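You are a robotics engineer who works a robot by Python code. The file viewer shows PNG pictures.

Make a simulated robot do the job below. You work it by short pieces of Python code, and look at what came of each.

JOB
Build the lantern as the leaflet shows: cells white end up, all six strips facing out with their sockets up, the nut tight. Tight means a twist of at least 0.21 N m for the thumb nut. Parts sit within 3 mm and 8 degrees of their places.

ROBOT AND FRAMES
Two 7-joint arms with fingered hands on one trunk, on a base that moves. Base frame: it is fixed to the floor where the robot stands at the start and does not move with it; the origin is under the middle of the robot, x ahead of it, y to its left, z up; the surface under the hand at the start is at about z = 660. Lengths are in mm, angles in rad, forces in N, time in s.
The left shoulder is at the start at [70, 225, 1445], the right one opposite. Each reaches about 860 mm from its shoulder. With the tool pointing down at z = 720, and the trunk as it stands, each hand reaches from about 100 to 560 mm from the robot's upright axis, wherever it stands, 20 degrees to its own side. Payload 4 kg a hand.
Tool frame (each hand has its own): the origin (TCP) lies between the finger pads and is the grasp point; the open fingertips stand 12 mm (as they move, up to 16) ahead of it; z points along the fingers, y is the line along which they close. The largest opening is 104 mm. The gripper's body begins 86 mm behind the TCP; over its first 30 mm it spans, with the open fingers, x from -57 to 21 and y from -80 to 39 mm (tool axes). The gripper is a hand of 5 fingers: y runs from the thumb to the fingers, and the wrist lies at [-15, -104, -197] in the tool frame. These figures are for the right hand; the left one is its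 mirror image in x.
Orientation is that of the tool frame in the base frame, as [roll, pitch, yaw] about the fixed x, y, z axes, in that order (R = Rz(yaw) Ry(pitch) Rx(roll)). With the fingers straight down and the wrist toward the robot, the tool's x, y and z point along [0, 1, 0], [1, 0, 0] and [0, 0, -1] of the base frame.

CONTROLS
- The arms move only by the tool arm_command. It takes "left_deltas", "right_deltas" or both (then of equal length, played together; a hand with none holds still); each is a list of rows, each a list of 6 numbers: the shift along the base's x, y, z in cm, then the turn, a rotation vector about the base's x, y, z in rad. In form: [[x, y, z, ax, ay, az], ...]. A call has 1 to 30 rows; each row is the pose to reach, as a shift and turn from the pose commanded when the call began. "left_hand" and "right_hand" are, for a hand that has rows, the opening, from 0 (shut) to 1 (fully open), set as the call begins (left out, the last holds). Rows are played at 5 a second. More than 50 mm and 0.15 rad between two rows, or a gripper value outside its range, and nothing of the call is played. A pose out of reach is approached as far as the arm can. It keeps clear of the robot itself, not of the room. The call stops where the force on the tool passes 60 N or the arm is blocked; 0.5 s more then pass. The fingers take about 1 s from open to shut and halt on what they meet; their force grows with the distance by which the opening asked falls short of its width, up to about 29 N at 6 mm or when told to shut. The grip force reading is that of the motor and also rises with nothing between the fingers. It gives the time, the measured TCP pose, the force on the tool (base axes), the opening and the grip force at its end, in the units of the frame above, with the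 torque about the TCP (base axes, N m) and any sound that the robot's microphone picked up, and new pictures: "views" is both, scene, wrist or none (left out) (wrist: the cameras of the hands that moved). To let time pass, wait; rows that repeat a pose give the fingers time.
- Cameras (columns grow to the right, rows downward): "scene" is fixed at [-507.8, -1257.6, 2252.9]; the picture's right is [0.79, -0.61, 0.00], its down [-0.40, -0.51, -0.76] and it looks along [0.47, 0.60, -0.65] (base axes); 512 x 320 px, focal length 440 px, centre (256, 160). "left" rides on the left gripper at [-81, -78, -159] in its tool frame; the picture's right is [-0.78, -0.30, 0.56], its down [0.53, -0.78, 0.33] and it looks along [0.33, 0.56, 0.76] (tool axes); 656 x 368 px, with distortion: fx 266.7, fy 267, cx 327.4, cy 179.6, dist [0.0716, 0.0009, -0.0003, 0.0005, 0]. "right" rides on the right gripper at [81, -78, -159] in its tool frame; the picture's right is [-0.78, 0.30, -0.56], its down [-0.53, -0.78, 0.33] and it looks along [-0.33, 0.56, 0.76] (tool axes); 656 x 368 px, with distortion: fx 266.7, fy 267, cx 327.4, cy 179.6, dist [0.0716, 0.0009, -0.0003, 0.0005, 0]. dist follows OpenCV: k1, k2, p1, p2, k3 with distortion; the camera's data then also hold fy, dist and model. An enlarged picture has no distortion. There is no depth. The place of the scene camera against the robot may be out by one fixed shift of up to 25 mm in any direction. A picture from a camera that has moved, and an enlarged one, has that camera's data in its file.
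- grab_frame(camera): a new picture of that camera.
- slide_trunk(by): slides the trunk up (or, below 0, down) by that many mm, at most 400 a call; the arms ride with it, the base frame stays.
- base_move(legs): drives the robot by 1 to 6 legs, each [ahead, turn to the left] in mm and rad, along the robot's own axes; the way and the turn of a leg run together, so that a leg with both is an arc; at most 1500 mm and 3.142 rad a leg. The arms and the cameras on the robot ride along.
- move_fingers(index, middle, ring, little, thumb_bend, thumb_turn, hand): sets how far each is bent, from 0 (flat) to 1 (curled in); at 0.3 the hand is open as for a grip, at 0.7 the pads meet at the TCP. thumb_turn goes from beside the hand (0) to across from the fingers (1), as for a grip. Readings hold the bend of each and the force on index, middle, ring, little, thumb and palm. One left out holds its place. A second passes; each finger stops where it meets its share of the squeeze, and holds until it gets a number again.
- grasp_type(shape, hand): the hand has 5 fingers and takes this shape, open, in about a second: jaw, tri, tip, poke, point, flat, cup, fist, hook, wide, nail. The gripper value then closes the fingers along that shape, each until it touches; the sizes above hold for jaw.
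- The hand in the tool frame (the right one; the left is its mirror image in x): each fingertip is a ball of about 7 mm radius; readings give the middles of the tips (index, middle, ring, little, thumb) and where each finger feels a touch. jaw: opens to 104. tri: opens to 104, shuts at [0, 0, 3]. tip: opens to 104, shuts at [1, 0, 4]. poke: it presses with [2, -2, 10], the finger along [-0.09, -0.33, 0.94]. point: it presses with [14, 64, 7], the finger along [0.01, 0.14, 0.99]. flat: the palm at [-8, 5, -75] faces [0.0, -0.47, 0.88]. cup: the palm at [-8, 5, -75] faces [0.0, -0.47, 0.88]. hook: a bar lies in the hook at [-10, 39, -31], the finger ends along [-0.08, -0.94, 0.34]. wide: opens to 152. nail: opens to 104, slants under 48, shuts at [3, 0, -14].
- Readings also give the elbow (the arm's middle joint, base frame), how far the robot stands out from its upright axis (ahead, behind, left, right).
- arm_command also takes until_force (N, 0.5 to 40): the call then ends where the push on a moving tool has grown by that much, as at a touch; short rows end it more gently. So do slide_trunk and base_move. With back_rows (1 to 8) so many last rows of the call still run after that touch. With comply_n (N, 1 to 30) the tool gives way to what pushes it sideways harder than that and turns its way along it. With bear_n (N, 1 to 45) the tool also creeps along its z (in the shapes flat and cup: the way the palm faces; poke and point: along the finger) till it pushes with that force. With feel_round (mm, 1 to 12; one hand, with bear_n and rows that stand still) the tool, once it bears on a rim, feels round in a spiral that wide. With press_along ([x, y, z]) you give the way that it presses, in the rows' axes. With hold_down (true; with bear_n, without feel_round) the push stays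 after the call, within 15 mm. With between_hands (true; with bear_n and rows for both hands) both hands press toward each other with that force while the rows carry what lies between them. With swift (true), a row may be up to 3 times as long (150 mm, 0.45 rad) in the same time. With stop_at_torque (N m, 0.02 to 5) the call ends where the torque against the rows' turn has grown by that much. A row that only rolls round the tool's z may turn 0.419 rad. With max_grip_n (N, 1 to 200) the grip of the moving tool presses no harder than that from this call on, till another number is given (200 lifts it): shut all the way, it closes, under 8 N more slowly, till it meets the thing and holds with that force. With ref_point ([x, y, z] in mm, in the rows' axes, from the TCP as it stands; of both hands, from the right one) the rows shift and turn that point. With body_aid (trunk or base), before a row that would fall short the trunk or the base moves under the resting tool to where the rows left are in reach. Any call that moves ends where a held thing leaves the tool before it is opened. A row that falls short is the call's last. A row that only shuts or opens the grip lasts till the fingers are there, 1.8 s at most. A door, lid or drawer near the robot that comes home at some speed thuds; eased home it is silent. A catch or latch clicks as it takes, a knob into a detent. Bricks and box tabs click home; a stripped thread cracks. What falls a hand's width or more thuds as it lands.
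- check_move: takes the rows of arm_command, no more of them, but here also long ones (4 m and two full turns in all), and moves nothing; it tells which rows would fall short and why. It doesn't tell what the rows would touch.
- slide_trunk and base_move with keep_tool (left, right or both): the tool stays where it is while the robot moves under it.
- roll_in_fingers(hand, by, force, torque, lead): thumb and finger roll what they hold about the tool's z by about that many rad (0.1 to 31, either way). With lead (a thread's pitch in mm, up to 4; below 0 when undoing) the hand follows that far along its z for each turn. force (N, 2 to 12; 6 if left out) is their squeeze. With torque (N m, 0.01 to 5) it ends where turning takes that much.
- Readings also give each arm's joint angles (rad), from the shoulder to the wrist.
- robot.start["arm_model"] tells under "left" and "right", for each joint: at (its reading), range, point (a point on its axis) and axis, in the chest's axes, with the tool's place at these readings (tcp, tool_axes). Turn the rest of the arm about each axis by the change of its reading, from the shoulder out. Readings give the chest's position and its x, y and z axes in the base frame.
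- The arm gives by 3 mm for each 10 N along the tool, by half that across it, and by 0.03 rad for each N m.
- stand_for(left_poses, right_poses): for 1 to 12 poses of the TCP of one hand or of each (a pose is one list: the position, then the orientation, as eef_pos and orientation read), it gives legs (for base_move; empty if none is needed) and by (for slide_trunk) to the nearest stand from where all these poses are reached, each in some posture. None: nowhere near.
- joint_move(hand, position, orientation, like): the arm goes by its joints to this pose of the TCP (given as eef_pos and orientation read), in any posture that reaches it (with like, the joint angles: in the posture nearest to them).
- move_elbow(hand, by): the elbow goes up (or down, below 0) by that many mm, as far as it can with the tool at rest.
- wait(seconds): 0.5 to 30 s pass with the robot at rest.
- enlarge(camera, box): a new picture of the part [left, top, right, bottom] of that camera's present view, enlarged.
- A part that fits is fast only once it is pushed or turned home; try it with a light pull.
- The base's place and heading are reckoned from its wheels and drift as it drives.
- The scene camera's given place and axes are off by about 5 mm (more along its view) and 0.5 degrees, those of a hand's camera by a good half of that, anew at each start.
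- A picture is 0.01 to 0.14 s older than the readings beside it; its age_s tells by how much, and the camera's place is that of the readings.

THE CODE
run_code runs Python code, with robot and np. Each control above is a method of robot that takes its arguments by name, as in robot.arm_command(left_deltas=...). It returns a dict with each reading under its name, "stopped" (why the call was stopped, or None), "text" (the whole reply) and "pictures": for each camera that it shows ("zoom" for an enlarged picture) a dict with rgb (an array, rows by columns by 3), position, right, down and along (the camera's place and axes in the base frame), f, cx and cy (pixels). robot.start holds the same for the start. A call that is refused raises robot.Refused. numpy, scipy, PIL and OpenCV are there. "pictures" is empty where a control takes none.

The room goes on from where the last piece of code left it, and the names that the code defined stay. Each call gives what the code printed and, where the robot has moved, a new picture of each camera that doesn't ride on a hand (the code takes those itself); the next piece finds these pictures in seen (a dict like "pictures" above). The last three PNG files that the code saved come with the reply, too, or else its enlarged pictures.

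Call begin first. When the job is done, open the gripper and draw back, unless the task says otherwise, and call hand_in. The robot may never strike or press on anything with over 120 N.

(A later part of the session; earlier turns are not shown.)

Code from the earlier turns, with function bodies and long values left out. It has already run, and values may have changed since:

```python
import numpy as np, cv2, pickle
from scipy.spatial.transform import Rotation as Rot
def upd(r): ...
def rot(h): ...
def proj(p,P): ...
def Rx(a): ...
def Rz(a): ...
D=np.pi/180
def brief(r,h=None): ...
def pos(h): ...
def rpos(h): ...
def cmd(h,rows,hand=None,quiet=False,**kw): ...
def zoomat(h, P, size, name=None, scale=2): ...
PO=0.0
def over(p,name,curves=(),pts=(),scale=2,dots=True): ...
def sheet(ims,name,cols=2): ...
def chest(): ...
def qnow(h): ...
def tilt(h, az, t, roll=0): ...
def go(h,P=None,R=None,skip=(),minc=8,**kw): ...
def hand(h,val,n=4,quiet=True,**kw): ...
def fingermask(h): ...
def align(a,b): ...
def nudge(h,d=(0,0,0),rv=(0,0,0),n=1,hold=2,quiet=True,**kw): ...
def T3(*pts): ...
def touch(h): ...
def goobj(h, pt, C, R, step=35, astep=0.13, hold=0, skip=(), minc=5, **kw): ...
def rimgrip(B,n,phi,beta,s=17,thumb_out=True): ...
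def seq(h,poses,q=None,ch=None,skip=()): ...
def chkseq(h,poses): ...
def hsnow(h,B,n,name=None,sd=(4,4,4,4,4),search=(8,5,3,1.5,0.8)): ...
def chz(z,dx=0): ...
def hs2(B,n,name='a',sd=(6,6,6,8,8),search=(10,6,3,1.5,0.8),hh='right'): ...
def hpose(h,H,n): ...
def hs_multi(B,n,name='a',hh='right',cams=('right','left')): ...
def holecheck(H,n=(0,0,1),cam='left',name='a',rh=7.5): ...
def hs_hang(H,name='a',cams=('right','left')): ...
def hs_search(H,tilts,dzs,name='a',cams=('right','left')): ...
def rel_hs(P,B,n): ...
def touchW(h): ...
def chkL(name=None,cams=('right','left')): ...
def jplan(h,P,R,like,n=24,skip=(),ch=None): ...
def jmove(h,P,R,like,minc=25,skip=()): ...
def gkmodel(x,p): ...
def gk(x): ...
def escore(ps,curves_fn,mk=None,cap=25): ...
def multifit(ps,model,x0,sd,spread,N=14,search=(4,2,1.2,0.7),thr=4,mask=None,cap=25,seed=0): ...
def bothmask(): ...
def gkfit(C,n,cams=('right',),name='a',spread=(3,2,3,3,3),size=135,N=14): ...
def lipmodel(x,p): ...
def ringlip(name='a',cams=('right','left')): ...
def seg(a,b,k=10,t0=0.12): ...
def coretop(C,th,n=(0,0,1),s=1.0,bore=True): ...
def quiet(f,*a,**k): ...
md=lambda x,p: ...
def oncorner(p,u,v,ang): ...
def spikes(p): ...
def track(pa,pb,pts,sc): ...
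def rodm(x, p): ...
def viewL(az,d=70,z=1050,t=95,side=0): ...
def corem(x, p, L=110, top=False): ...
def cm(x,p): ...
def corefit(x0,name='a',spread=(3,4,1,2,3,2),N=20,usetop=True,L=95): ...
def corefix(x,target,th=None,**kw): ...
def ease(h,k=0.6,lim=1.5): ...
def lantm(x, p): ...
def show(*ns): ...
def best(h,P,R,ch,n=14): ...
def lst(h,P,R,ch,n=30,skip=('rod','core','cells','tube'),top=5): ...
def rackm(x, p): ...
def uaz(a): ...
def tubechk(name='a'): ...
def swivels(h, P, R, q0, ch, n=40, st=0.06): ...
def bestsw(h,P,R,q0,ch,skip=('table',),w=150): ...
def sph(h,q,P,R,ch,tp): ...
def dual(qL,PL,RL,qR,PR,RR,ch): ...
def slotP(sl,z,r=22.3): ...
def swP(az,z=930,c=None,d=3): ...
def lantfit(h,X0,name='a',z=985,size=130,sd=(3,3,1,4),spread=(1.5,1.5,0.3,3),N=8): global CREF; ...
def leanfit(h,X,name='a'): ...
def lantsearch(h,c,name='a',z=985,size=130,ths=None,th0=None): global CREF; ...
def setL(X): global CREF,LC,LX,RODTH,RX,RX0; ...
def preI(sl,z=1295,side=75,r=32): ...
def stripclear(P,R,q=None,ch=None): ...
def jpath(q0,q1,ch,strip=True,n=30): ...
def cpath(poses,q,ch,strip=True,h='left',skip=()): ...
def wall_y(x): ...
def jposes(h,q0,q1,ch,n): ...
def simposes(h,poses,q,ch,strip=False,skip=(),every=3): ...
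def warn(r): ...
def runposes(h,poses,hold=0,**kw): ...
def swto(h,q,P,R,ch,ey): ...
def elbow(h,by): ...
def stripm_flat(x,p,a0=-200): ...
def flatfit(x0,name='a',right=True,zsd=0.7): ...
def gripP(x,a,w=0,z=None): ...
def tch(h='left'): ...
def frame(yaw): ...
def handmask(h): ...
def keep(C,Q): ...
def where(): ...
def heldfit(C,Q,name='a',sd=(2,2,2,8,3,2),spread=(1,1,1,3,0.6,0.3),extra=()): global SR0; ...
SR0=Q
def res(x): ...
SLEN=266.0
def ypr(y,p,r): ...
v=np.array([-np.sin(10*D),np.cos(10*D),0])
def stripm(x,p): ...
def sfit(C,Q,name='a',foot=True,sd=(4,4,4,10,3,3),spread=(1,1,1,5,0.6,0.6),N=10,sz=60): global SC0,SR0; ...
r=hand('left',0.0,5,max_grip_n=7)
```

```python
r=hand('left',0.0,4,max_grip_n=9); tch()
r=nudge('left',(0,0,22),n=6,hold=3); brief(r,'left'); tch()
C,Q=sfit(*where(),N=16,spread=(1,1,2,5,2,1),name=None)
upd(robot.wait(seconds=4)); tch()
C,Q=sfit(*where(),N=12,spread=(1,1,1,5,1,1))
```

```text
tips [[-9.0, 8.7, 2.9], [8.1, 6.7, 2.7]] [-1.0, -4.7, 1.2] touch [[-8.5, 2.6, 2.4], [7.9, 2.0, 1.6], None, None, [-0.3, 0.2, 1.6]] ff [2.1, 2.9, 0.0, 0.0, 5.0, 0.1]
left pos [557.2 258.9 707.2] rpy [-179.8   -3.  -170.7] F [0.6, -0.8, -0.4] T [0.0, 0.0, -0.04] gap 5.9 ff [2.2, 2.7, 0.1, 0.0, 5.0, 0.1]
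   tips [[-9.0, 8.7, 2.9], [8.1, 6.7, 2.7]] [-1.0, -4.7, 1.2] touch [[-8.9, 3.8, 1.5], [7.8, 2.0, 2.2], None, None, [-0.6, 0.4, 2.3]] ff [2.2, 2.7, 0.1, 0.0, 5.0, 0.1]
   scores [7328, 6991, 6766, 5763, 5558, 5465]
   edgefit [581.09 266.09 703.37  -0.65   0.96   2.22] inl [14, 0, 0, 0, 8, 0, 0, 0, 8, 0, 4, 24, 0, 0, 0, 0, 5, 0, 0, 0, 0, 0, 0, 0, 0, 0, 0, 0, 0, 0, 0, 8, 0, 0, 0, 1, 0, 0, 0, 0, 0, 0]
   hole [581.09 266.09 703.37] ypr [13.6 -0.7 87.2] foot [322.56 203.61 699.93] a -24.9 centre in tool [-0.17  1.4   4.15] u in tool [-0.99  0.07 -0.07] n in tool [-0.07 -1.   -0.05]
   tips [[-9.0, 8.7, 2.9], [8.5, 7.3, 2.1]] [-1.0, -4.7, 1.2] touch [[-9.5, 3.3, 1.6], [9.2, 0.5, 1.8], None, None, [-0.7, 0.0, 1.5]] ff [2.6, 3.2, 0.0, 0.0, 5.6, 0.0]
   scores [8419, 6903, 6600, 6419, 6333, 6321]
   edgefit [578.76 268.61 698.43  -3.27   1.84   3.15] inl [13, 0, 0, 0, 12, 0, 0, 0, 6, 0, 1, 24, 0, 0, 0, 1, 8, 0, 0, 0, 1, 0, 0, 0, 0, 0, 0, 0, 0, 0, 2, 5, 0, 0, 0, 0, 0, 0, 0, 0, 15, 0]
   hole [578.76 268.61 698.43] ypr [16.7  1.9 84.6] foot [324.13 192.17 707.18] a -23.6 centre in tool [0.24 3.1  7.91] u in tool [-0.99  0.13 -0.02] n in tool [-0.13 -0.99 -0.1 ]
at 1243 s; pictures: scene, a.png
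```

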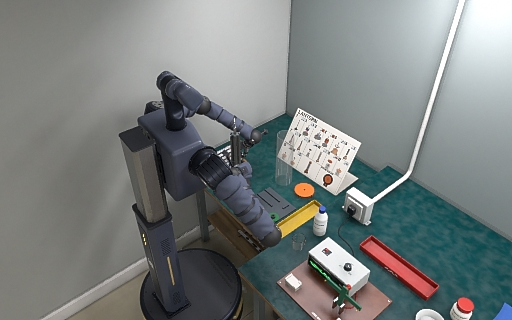

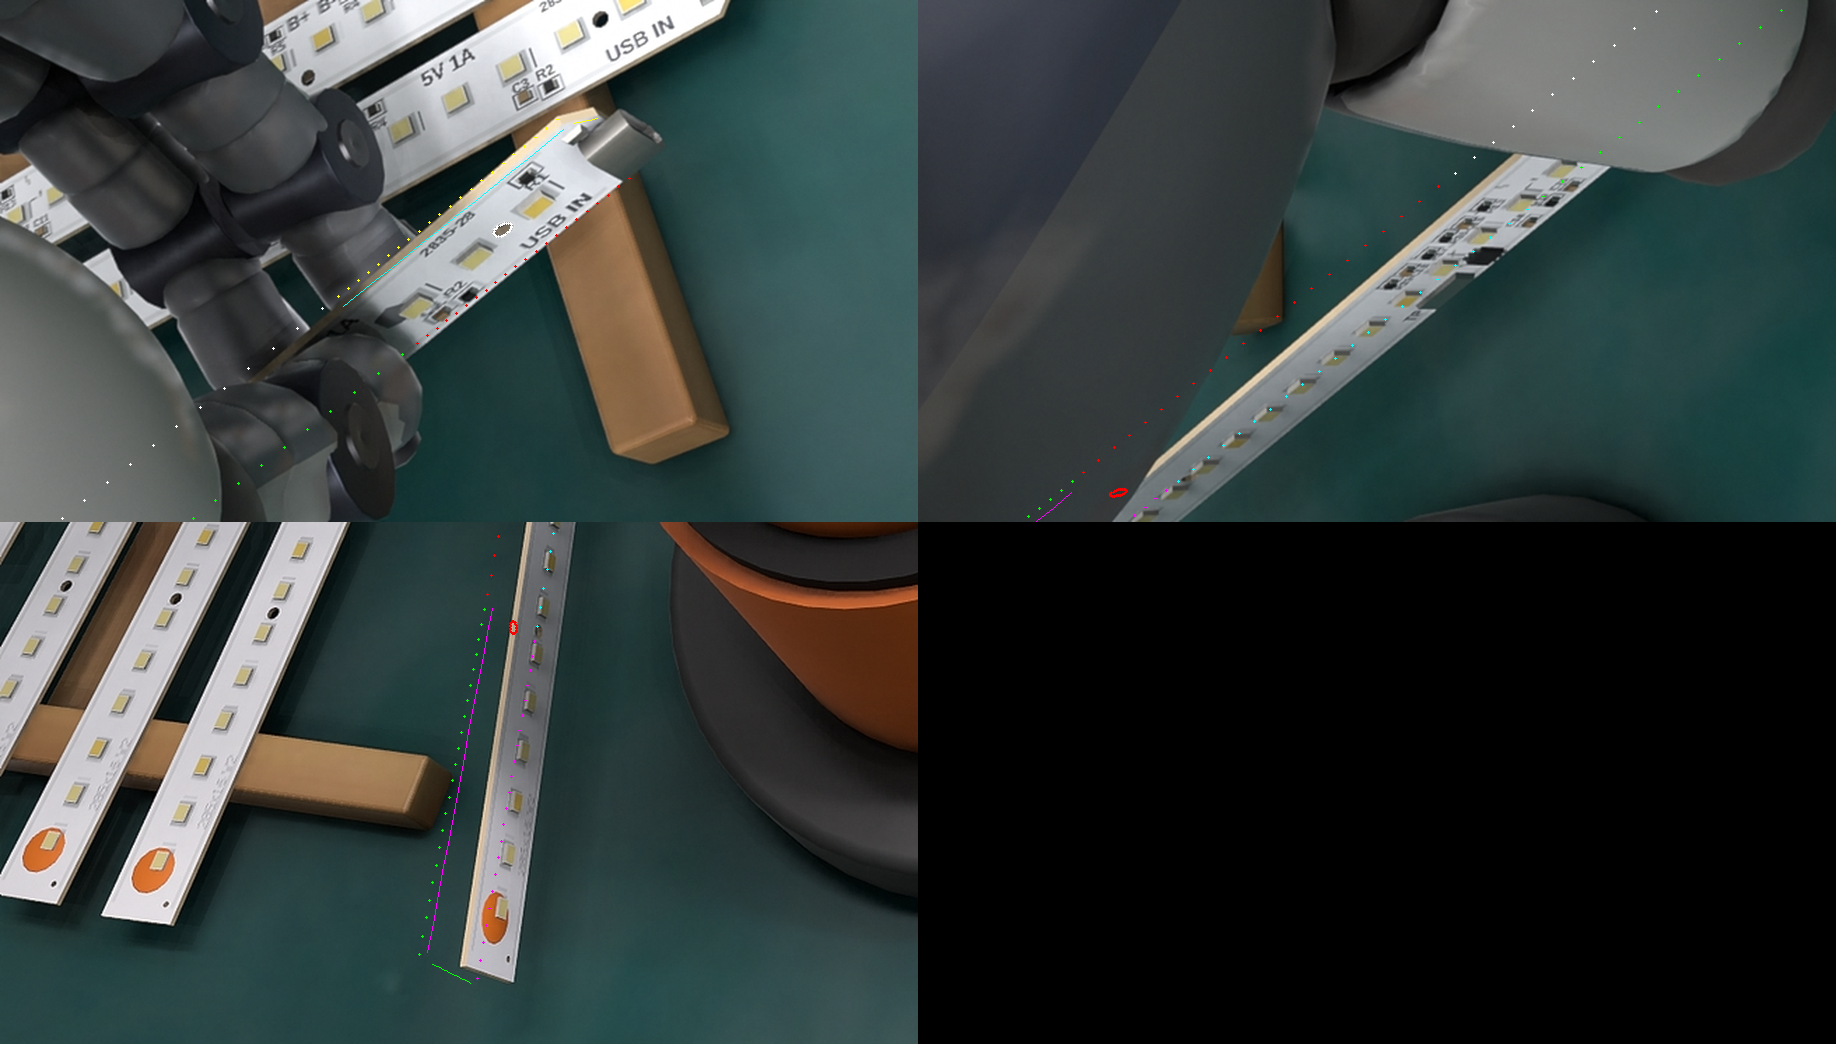

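```python
def gradimg(p,sig=1.0):
    if 'G' not in p:
        im=cv2.GaussianBlur(p['rgb'].astype(np.float32),(0,0),sig); gx=cv2.Sobel(im,cv2.CV_32F,1,0,ksize=3)/8; gy=cv2.Sobel(im,cv2.CV_32F,0,1,ksize=3)/8; p['G']=(gx,gy)
    return p['G']
def linescore(p,A,B,k=30,cap=12):
    # A,B: (N,3) ends of N segments; mean capped gradient across each
    gx,gy=gradimg(p); t=np.linspace(0,1,k); X=A[:,None]+(B-A)[:,None]*t[None,:,None]
    uv=proj(p,X.reshape(-1,3)).reshape(len(A),k,2)-PO; d=uv[:,-1]-uv[:,0]; d/=np.linalg.norm(d,axis=1,keepdims=True); H,W=gx.shape[:2]
    i=np.round(uv[...,1]).astype(int); j=np.round(uv[...,0]).astype(int); ok=(i>=0)&(i<H)&(j>=0)&(j<W); i=np.clip(i,0,H-1); j=np.clip(j,0,W-1)
    g=-gx[i,j]*d[:,1,None,None]+gy[i,j]*d[:,0,None,None]
    return (np.minimum(np.linalg.norm(g,axis=-1),cap)*ok).mean(1)
def dirsearch(G,Q,a,views,rng=8,step=0.12):
    # G: strip centre at the pinch (station a); views: (picture, a0, a1)
    g=np.arange(-rng,rng+1e-6,step)*D; Y,Z=[m.ravel() for m in np.meshgrid(g,g)]
    U=Q[:,0]+Y[:,None]*Q[:,1]+Z[:,None]*Q[:,2]; U/=np.linalg.norm(U,axis=1,keepdims=True); sc=np.zeros(len(U))
    for p,a0,a1 in views:
        d0=p['position']-G; tf=0 if d0@Q[:,2]>0 else TH; side=np.sign(d0@Q[:,1]); ss=[]
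        for s in (-1,1):
            o=G+Q[:,1]*8*s-Q[:,2]*((TH-tf) if s==side else tf); ss.append(linescore(p,o+U*(a0-a),o+U*(a1-a)))
        sc+=np.sqrt(ss[0]*ss[1])
    k=sc.argmax(); u=U[k]; return align(Q[:,0],u)@Q,sc[k]
TH=1.4
def sfit(C,Q,name='a',foot=True,sd=(2,2,2,10,3,3),spread=(1,1,1,5,0.2,0.2),N=8,sz=60,rng=8,fsz=130):
    global SR0,SC0; u=Q[:,0]; a=(rpos('left')-C)@u; G=C+u*a
    ps=[zoomat('left',C+u*min(0,(a+12)/2),sz),zoomat('left',C+u*(a-115),100)]; views=[(ps[1],a-150,a-85)]
    if foot:
        try: ps.append(zoomat('right',C-u*(SLEN-35),fsz)); views.append((ps[2],-SLEN+3,-SLEN+65))
        except ValueError as e: print(e)
    if rng: Q,s=dirsearch(G,Q,a,views,rng); C=G-Q[:,0]*a
    SR0=Q; SC0=C; fm=fingermask('left'); hm=handmask('right')
    def mk(p,X):
        if p is ps[0]: return fm(p,X)
        if p is ps[1]:
            a=(X-rpos('left'))@rot('left')[:,0]; return (a<75)|(a>150)
        return hm(p,X)
    x=multifit(ps,stripm,[*C,0,0,0],sd,spread,N=N,search=(2.,1.0,0.6),thr=15,mask=mk,cap=60)
    if name: sheet([over(p,None,stripm(x,p),scale=1.4) for p in ps],name)
    Q=Rot.from_rotvec(x[3:6]*D).as_matrix()@SR0; C=x[:3]; R=rot('left'); a=(rpos('left')-C)@Q[:,0]
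    print('   hole',C,'ypr',Rot.from_matrix(Q).as_euler('ZYX',degrees=True).round(1),'foot',C-Q[:,0]*SLEN,'a %.1f'%a,'centre in tool',R.T@(C+Q[:,0]*a-rpos('left')),'u in tool',(R.T@Q[:,0]).round(3),'n in tool',(R.T@Q[:,2]).round(2)); keep(C,Q); return C,Q
Q=ypr(12,-7,88); G=rpos('left')+rot('left')@[0,0,2.7]
C,Q=sfit(G+Q[:,0]*26.3,Q)
```

```text
scores [12825, 12643, 12636, 11889, 11728, 10500]
   edgefit [581.73 265.86 704.74  -3.72   3.63   1.65] inl [22, 0, 0, 0, 19, 1, 0, 0, 11, 0, 7, 24, 0, 0, 0, 2, 17, 0, 0, 2, 16, 0, 0, 0, 0, 0, 0, 0, 0, 0, 9, 21, 0, 0, 8, 21, 0, 12, 0, 0, 6, 0]
   hole [581.73 265.86 704.74] ypr [14.8 -4.8 85.1] foot [325.39 198.35 682.68] a -25.1 centre in tool [-0.55  0.56  4.42] u in tool [-0.99  0.09 -0.14] n in tool [-0.08 -0.99 -0.09]
at 1243 s; pictures: a.png
```

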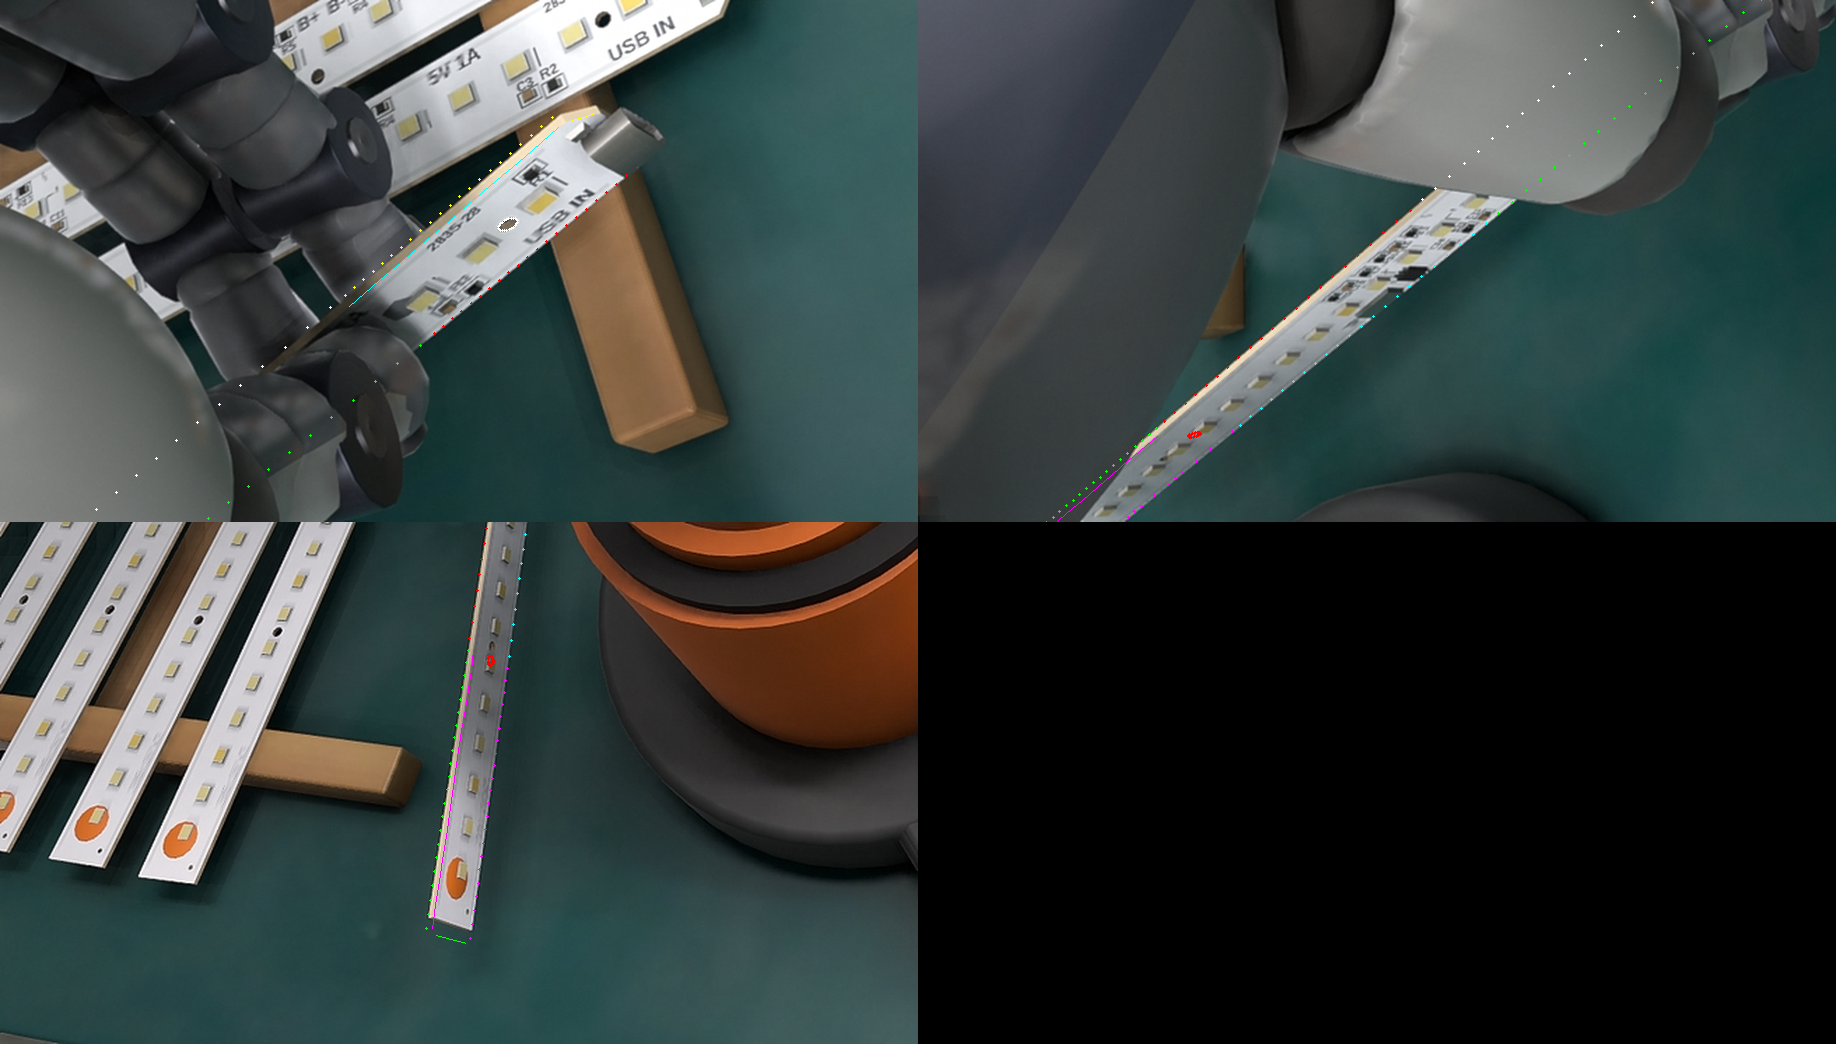

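```python
Q=ypr(13.8,-2.6,87); C=G+Q[:,0]*26; keep(C,Q)
Rn=ypr(2.5,-0.5,87)@Q.T@rot('left')
go('left',[557,266,697],Rn,skip=('table',),minc=15,step=6,astep=0.04,hold=2)
C,Q=sfit(*where(),rng=4,sd=(2,2,1.5,10,1,3))
```

```text
left pos [558.4 267.1 697.8] rpy [-179.9   -5.1  178. ] F [0.4, -0.1, -0.8] T [-0.02, 0.0, 0.02] gap 4.9 ff [2.7, 3.6, 0.1, 0.0, 6.4, 0.0]
    elbow [384.7, 347.6, 1074.7] pred [ 383.  349. 1074.] q [ 1.19  0.45 -1.94  1.22  1.05 -1.52  2.52] {'core': 38}
   scores [12524, 11409, 11097, 9676, 9607, 9320]
   edgefit [584.67 266.87 697.67  -0.3   -0.49  -0.78] inl [20, 0, 0, 0, 20, 1, 0, 0, 4, 0, 7, 24, 0, 0, 0, 2, 17, 0, 0, 2, 11, 0, 0, 0, 0, 0, 0, 0, 0, 0, 2, 22, 0, 0, 0, 22, 0, 8, 0, 0, 11, 0]
   hole [584.67 266.87 697.67] ypr [ 5.7 -0.8 86.8] foot [320.01 240.42 694.11] a -26.1 centre in tool [-0.43 -2.81  0.45] u in tool [-0.99  0.13 -0.1 ] n in tool [-0.13 -0.99 -0.06]
at 1245 s; pictures: scene, a.png
```

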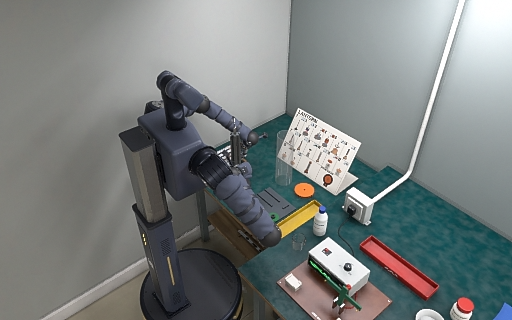

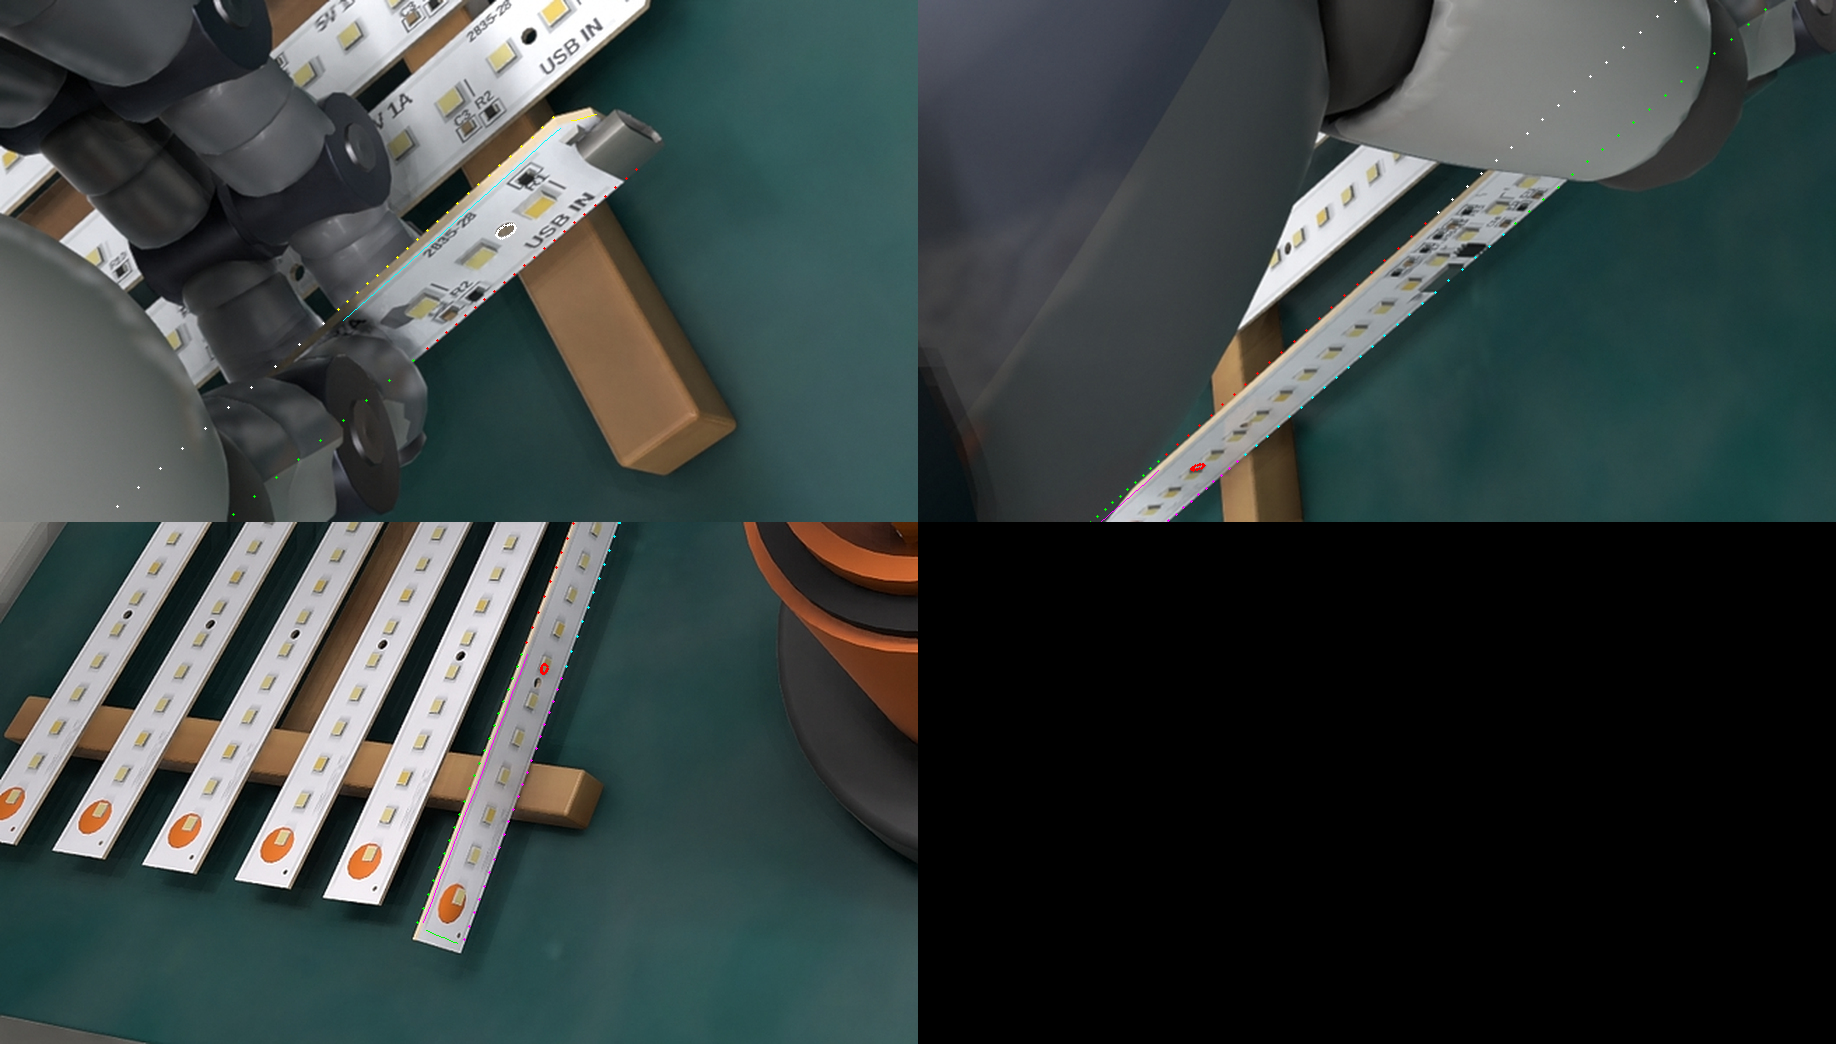

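```python
go('left',[558,268,690],Rz(-4*D)@rot('left'),skip=('table',),minc=15,step=6,astep=0.04,hold=1,quiet=True)
r=nudge('left',(0,0,-6),n=5,hold=0,until_force=1.5); print(r['stopped']); brief(r,'left'); tch()
C,Q=sfit(*where(),rng=4,sd=(2,2,1.5,10,1,3))
```

```text
STOPPED stopped in row 5 (left hand): the force on the tool changed by as much as was asked; the commanded pose now lies on the row's line, as far along as the tool got
stopped in row 5 (left hand): the force on the tool changed by as much as was asked; the commanded pose now lies on the row's line, as far along as the tool got
left pos [558.1 268.6 684.7] rpy [-179.8   -5.2  174. ] F [0.4, 0.4, 0.0] T [0.0, 0.01, 0.0] gap 4.8 ff [2.7, 4.0, 0.1, 0.0, 6.5, 0.0]
   STOPPED: stopped in row 5 (left hand): the force on the tool changed by as much as was asked; the commanded pose now lies on the row's line, as far along as the tool got
   tips [[-8.8, 9.8, 3.0], [8.7, 6.3, 3.3]] [-1.0, -4.7, 1.2] touch [[-8.7, 4.1, 3.0], [8.7, 1.7, 1.6], None, None, [-0.4, 1.4, 2.0]] ff [2.7, 4.0, 0.1, 0.0, 6.5, 0.0]
   scores [12989, 12973, 12964, 12956, 10678, 10463]
   edgefit [585.77 266.89 684.89  -0.29   0.23   0.51] inl [22, 0, 0, 0, 22, 1, 0, 0, 12, 0, 7, 24, 0, 0, 0, 1, 17, 0, 0, 2, 17, 0, 0, 0, 0, 0, 0, 0, 0, 0, 10, 22, 0, 0, 8, 20, 0, 11, 0, 0, 7, 16]
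   hole [585.77 266.89 684.89] ypr [ 1.4  0.  86.5] foot [319.85 260.48 684.94] a -27.6 centre in tool [-0.29 -2.36 -0.22] u in tool [-0.99  0.13 -0.09] n in tool [-0.12 -0.99 -0.07]
at 1248 s; pictures: scene, a.png
```

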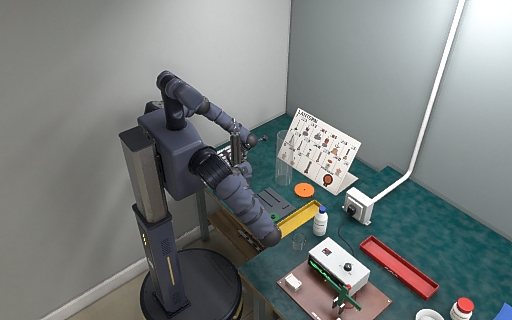

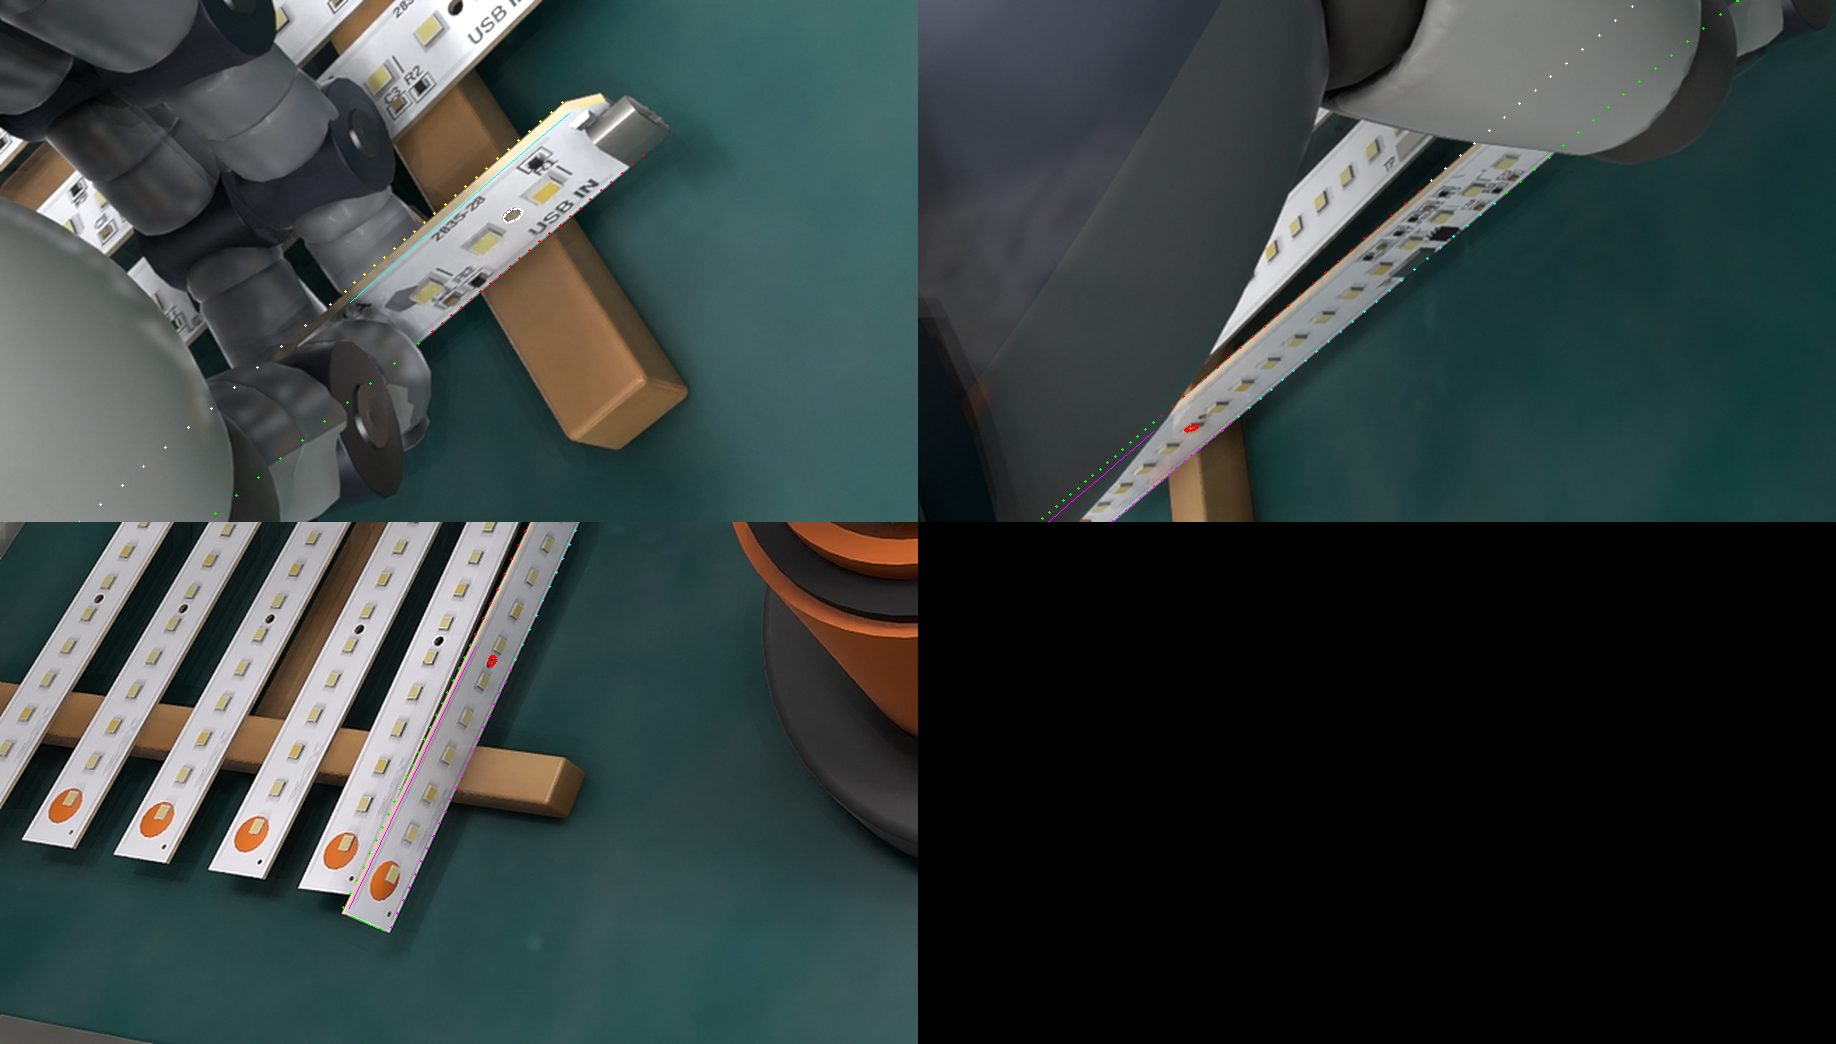

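```python
r=nudge('left',(0,0,-3),n=2,hold=1); brief(r,'left')
r=hand('left',0.07,4); tch()
r=nudge('left',(0,-8,1),n=4,hold=1)
zoomat('left',pos('left')+[15,0,0],60,'b')
r=cmd('left',[[0,-0.1*k,0.12*k,0,0,0] for k in (1,2,3,4,4,4)],hand=0.25,quiet=True)
r=nudge('left',(0,0,18),n=2,hold=1)
pl=zoomat('left',np.array([570,262,675.]),90); pr=zoomat('right',np.array([370,255,675.]),130)
sheet([over(pl,None,scale=1.4),over(pr,None,scale=1.4)],'a')
```

```text
left pos [558.7 268.4 684.1] rpy [-179.9   -5.2  174. ] F [-0.9, 0.1, 4.2] T [0.0, -0.01, 0.0] gap 4.9 ff [2.7, 4.5, 0.0, 0.0, 7.1, 0.0]
   tips [[-8.9, 10.6, 3.5], [8.1, 7.9, 2.1]] [-0.9, -7.5, 1.7] touch [None, [7.8, 1.8, 1.8], None, None, [-0.4, -0.6, 2.4]] ff [0.2, 0.4, 0.1, 0.1, 0.7, 0.0]
at 1254 s; pictures: scene, b.png, a.png
```

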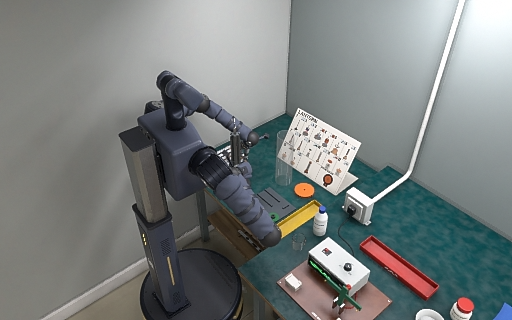

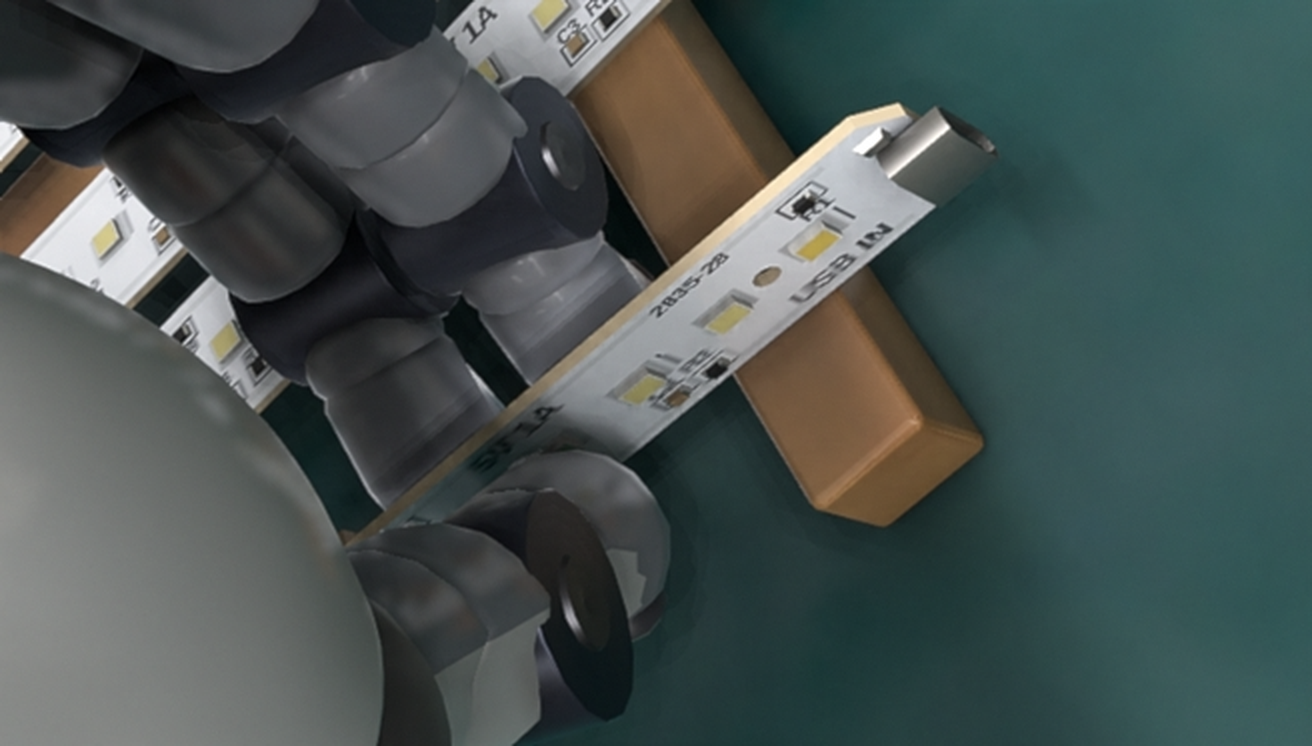

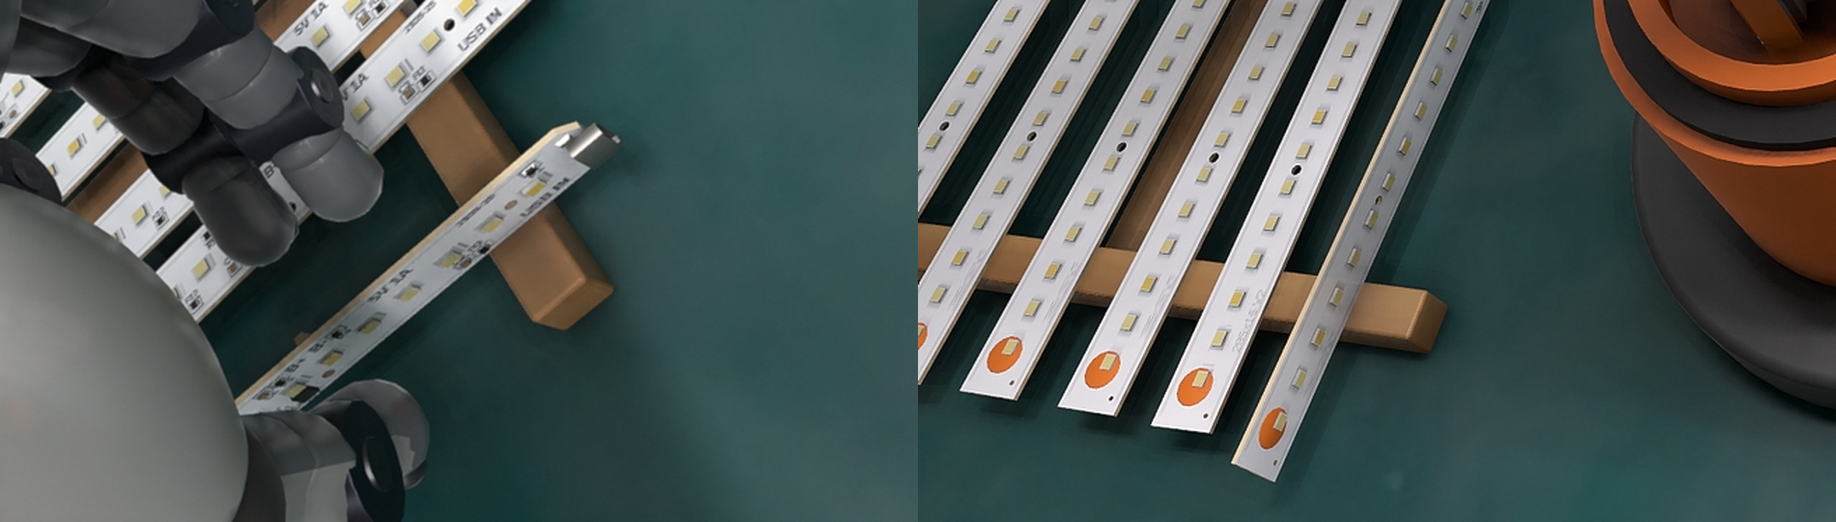

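```python
SR0=ypr(0,0,90); SC0=np.array([585,260,680.5])
pl2=zoomat('left',np.array([440,258,680.]),100)
x=multifit([pl,pl2,pr],stripm,[585,260,680.5,0,0,0],[4,4,0.5,1,0.2,3],[2,2,0,0,0,0.7],N=24,search=(2,1,0.6),thr=15,mask=lambda p,X: fingermask('left')(p,X) if p is pl else np.zeros(len(X),bool),cap=60)
sheet([over(p,None,stripm(x,p),scale=1.4) for p in (pl,pr)],'a'); ys=x[1]-28*np.tan(x[5]*D); print(ys)
hand('left',0.35,3); tch()
go('left',[557,ys+13,702],tilt('left',0,0),skip=('table',),minc=15,quiet=True)
go('left',[557,ys+13,690],tilt('left',0,0),skip=('table',),minc=15,step=5,hold=1,quiet=True)
r=nudge('left',(0,11,0),n=6,hold=1); brief(r,'left')
r=nudge('left',(0,-8,14),n=3,hold=1)
pl=zoomat('left',np.array([570,270,675.]),90); pr=zoomat('right',np.array([370,255,675.]),130)
sheet([over(pl,None,scale=1.4),over(pr,None,scale=1.4)],'b')
```

```text
scores [17625, 12542, 11106, 10672, 10485, 9962]
   edgefit [587.13 261.42 681.45   1.1    0.24   1.79] inl [19, 7, 0, 0, 21, 9, 0, 0, 7, 0, 1, 10, 0, 0, 0, 1, 16, 18, 0, 0, 19, 17, 0, 6, 0, 0, 14, 0, 0, 0, 13, 22, 0, 0, 11, 22, 0, 11, 0, 0, 9, 0]
260.5465331288093
   tips [[-8.8, 25.2, 3.9], [8.5, 24.6, 3.5]] [-0.4, -26.1, 2.9] touch None ff [0.1, 0.1, 0.0, 0.1, 0.0, 0.0]
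left pos [557.3 284.3 689.5] rpy [-179.9   -0.1  179.9] F [0.3, -0.5, 0.0] T [0.01, 0.01, -0.03] gap 33.9 ff [0.0, 0.0, 0.0, 0.1, 0.0, 0.0]
at 1260 s; pictures: scene, a.png, b.png
```

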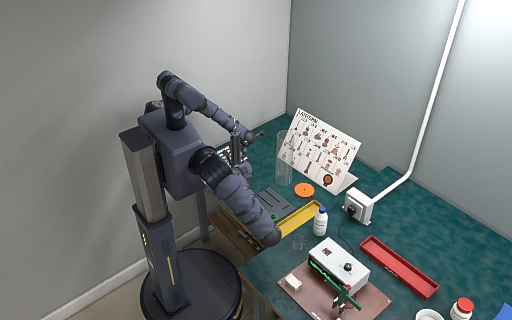

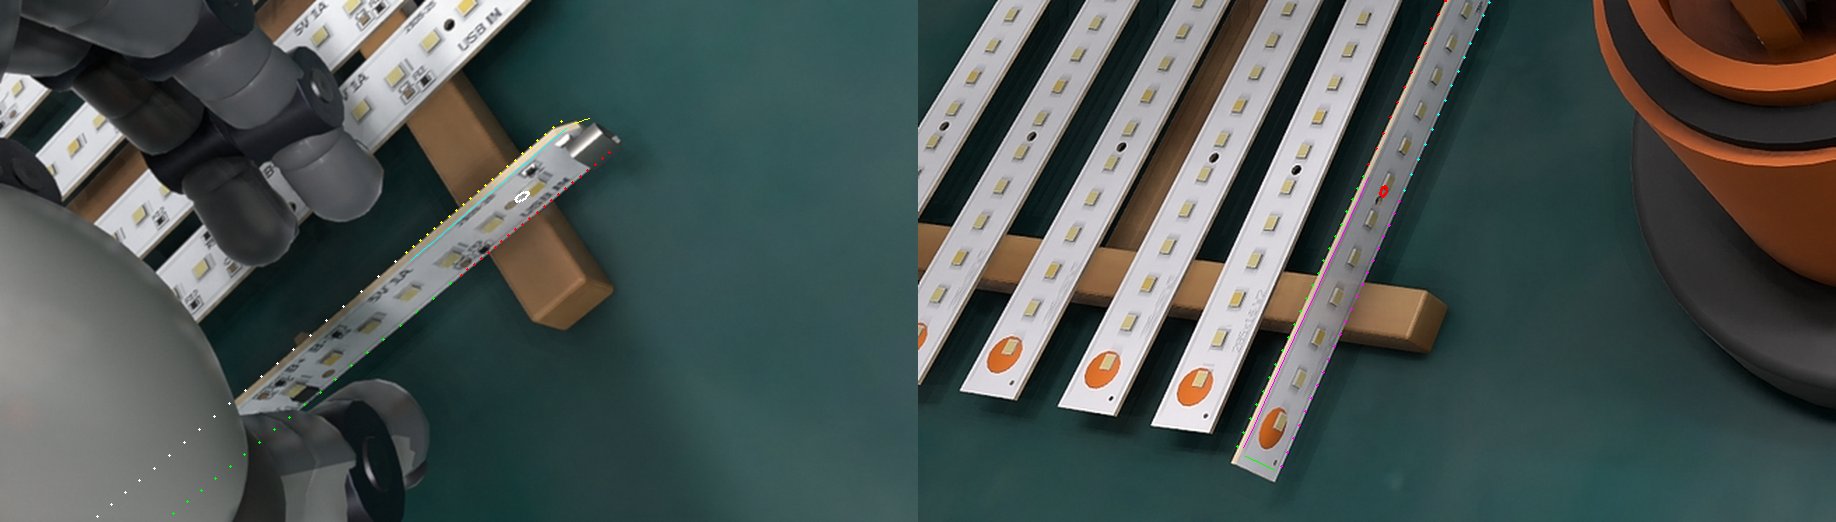

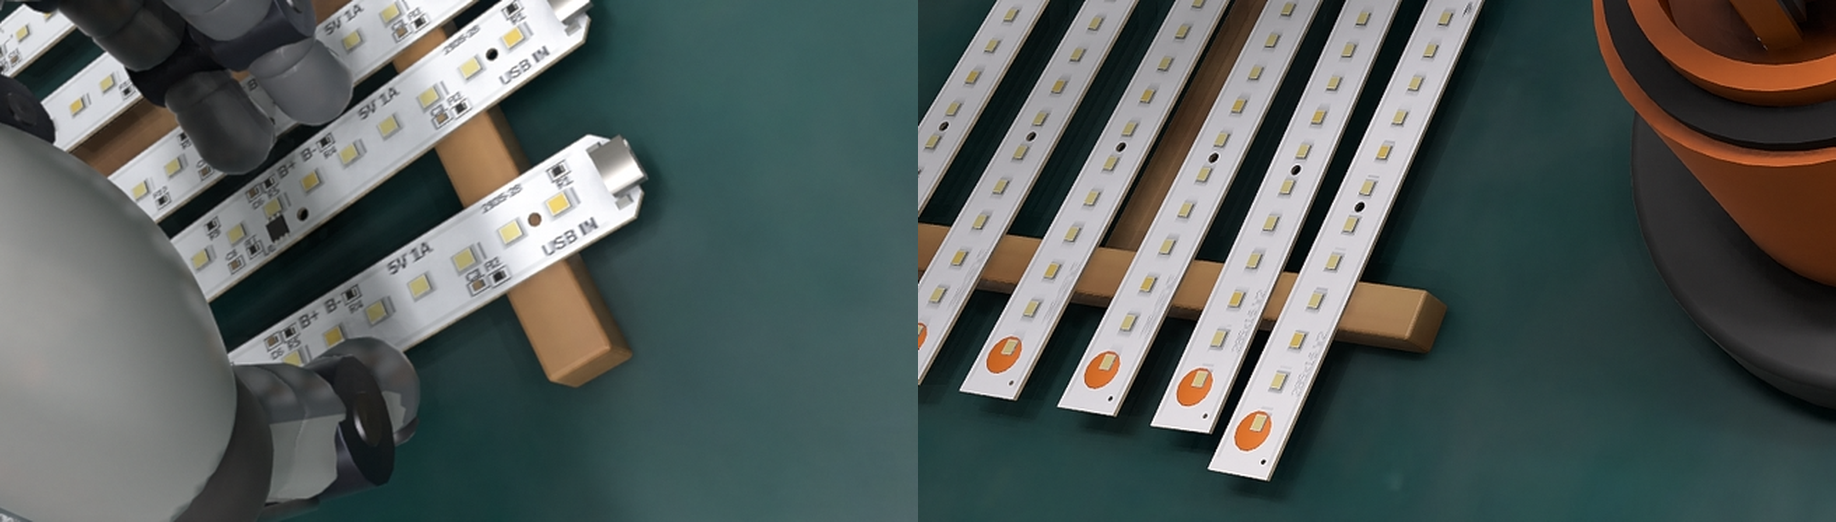

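```python
def flipR(az,rho):
    R=tilt('left',az,0); return R@Rx(rho*D*FS)
FS=1
R=flipR(182,20); 
if (R@np.array([0,1,0]))[2]>0: FS=-1
R=flipR(182,20); print(R, R@np.array([15,-104,-197]))
go('left',[570,275,735],None,skip=('table',),minc=15,quiet=True)
WY=[(np.array([570,275,735.]),tilt('left',a,0)) for a in (-45,-90,-135)]+[(np.array([555,269,715.]),R)]
q=cpath(WY+[(np.array([553,269,677.]),R)],qnow('left'),chest(),False,skip=('table',))
```

```text
[[ 1.    0.03 -0.01]
 [ 0.03 -0.94  0.34]
 [ 0.   -0.34 -0.94]] [ 13.93  30.86 220.69]
[570. 275. 735.] [ 1.33  0.7  -2.1   1.64  0.63 -1.23  2.21] [ 358.  420. 1124.] err 0.000 m 0.40 {'rod': 35, 'base': 66, 'core': 15, 'wall': -25} strip {}
[570. 275. 735.] [ 1.44  0.85 -2.27  1.69  0.35 -0.65  1.74] [ 328.  460. 1153.] err 0.000 m 0.29 {'rod': 38, 'base': 66, 'core': 18, 'wall': -66} strip {}
[570. 275. 735.] [ 1.58  0.8  -2.52  1.47  0.19  0.11  1.38] [ 343.  449. 1181.] err 0.000 m 0.05 {'rod': 50, 'core': 30, 'wall': -70} strip {}
[555. 269. 715.] [ 1.56  0.55 -2.54  1.26 -0.67  0.55  1.72] [ 391.  383. 1177.] err 0.000 m 0.02 {'base': 38, 'wall': -54} strip {}
[553. 269. 677.] [ 1.45  0.52 -2.5   1.16 -0.65  0.54  1.67] [ 391.  374. 1143.] err 0.000 m 0.02 {'base': 29, 'wall': 13} strip {}
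at 1260 s; pictures: scene
```

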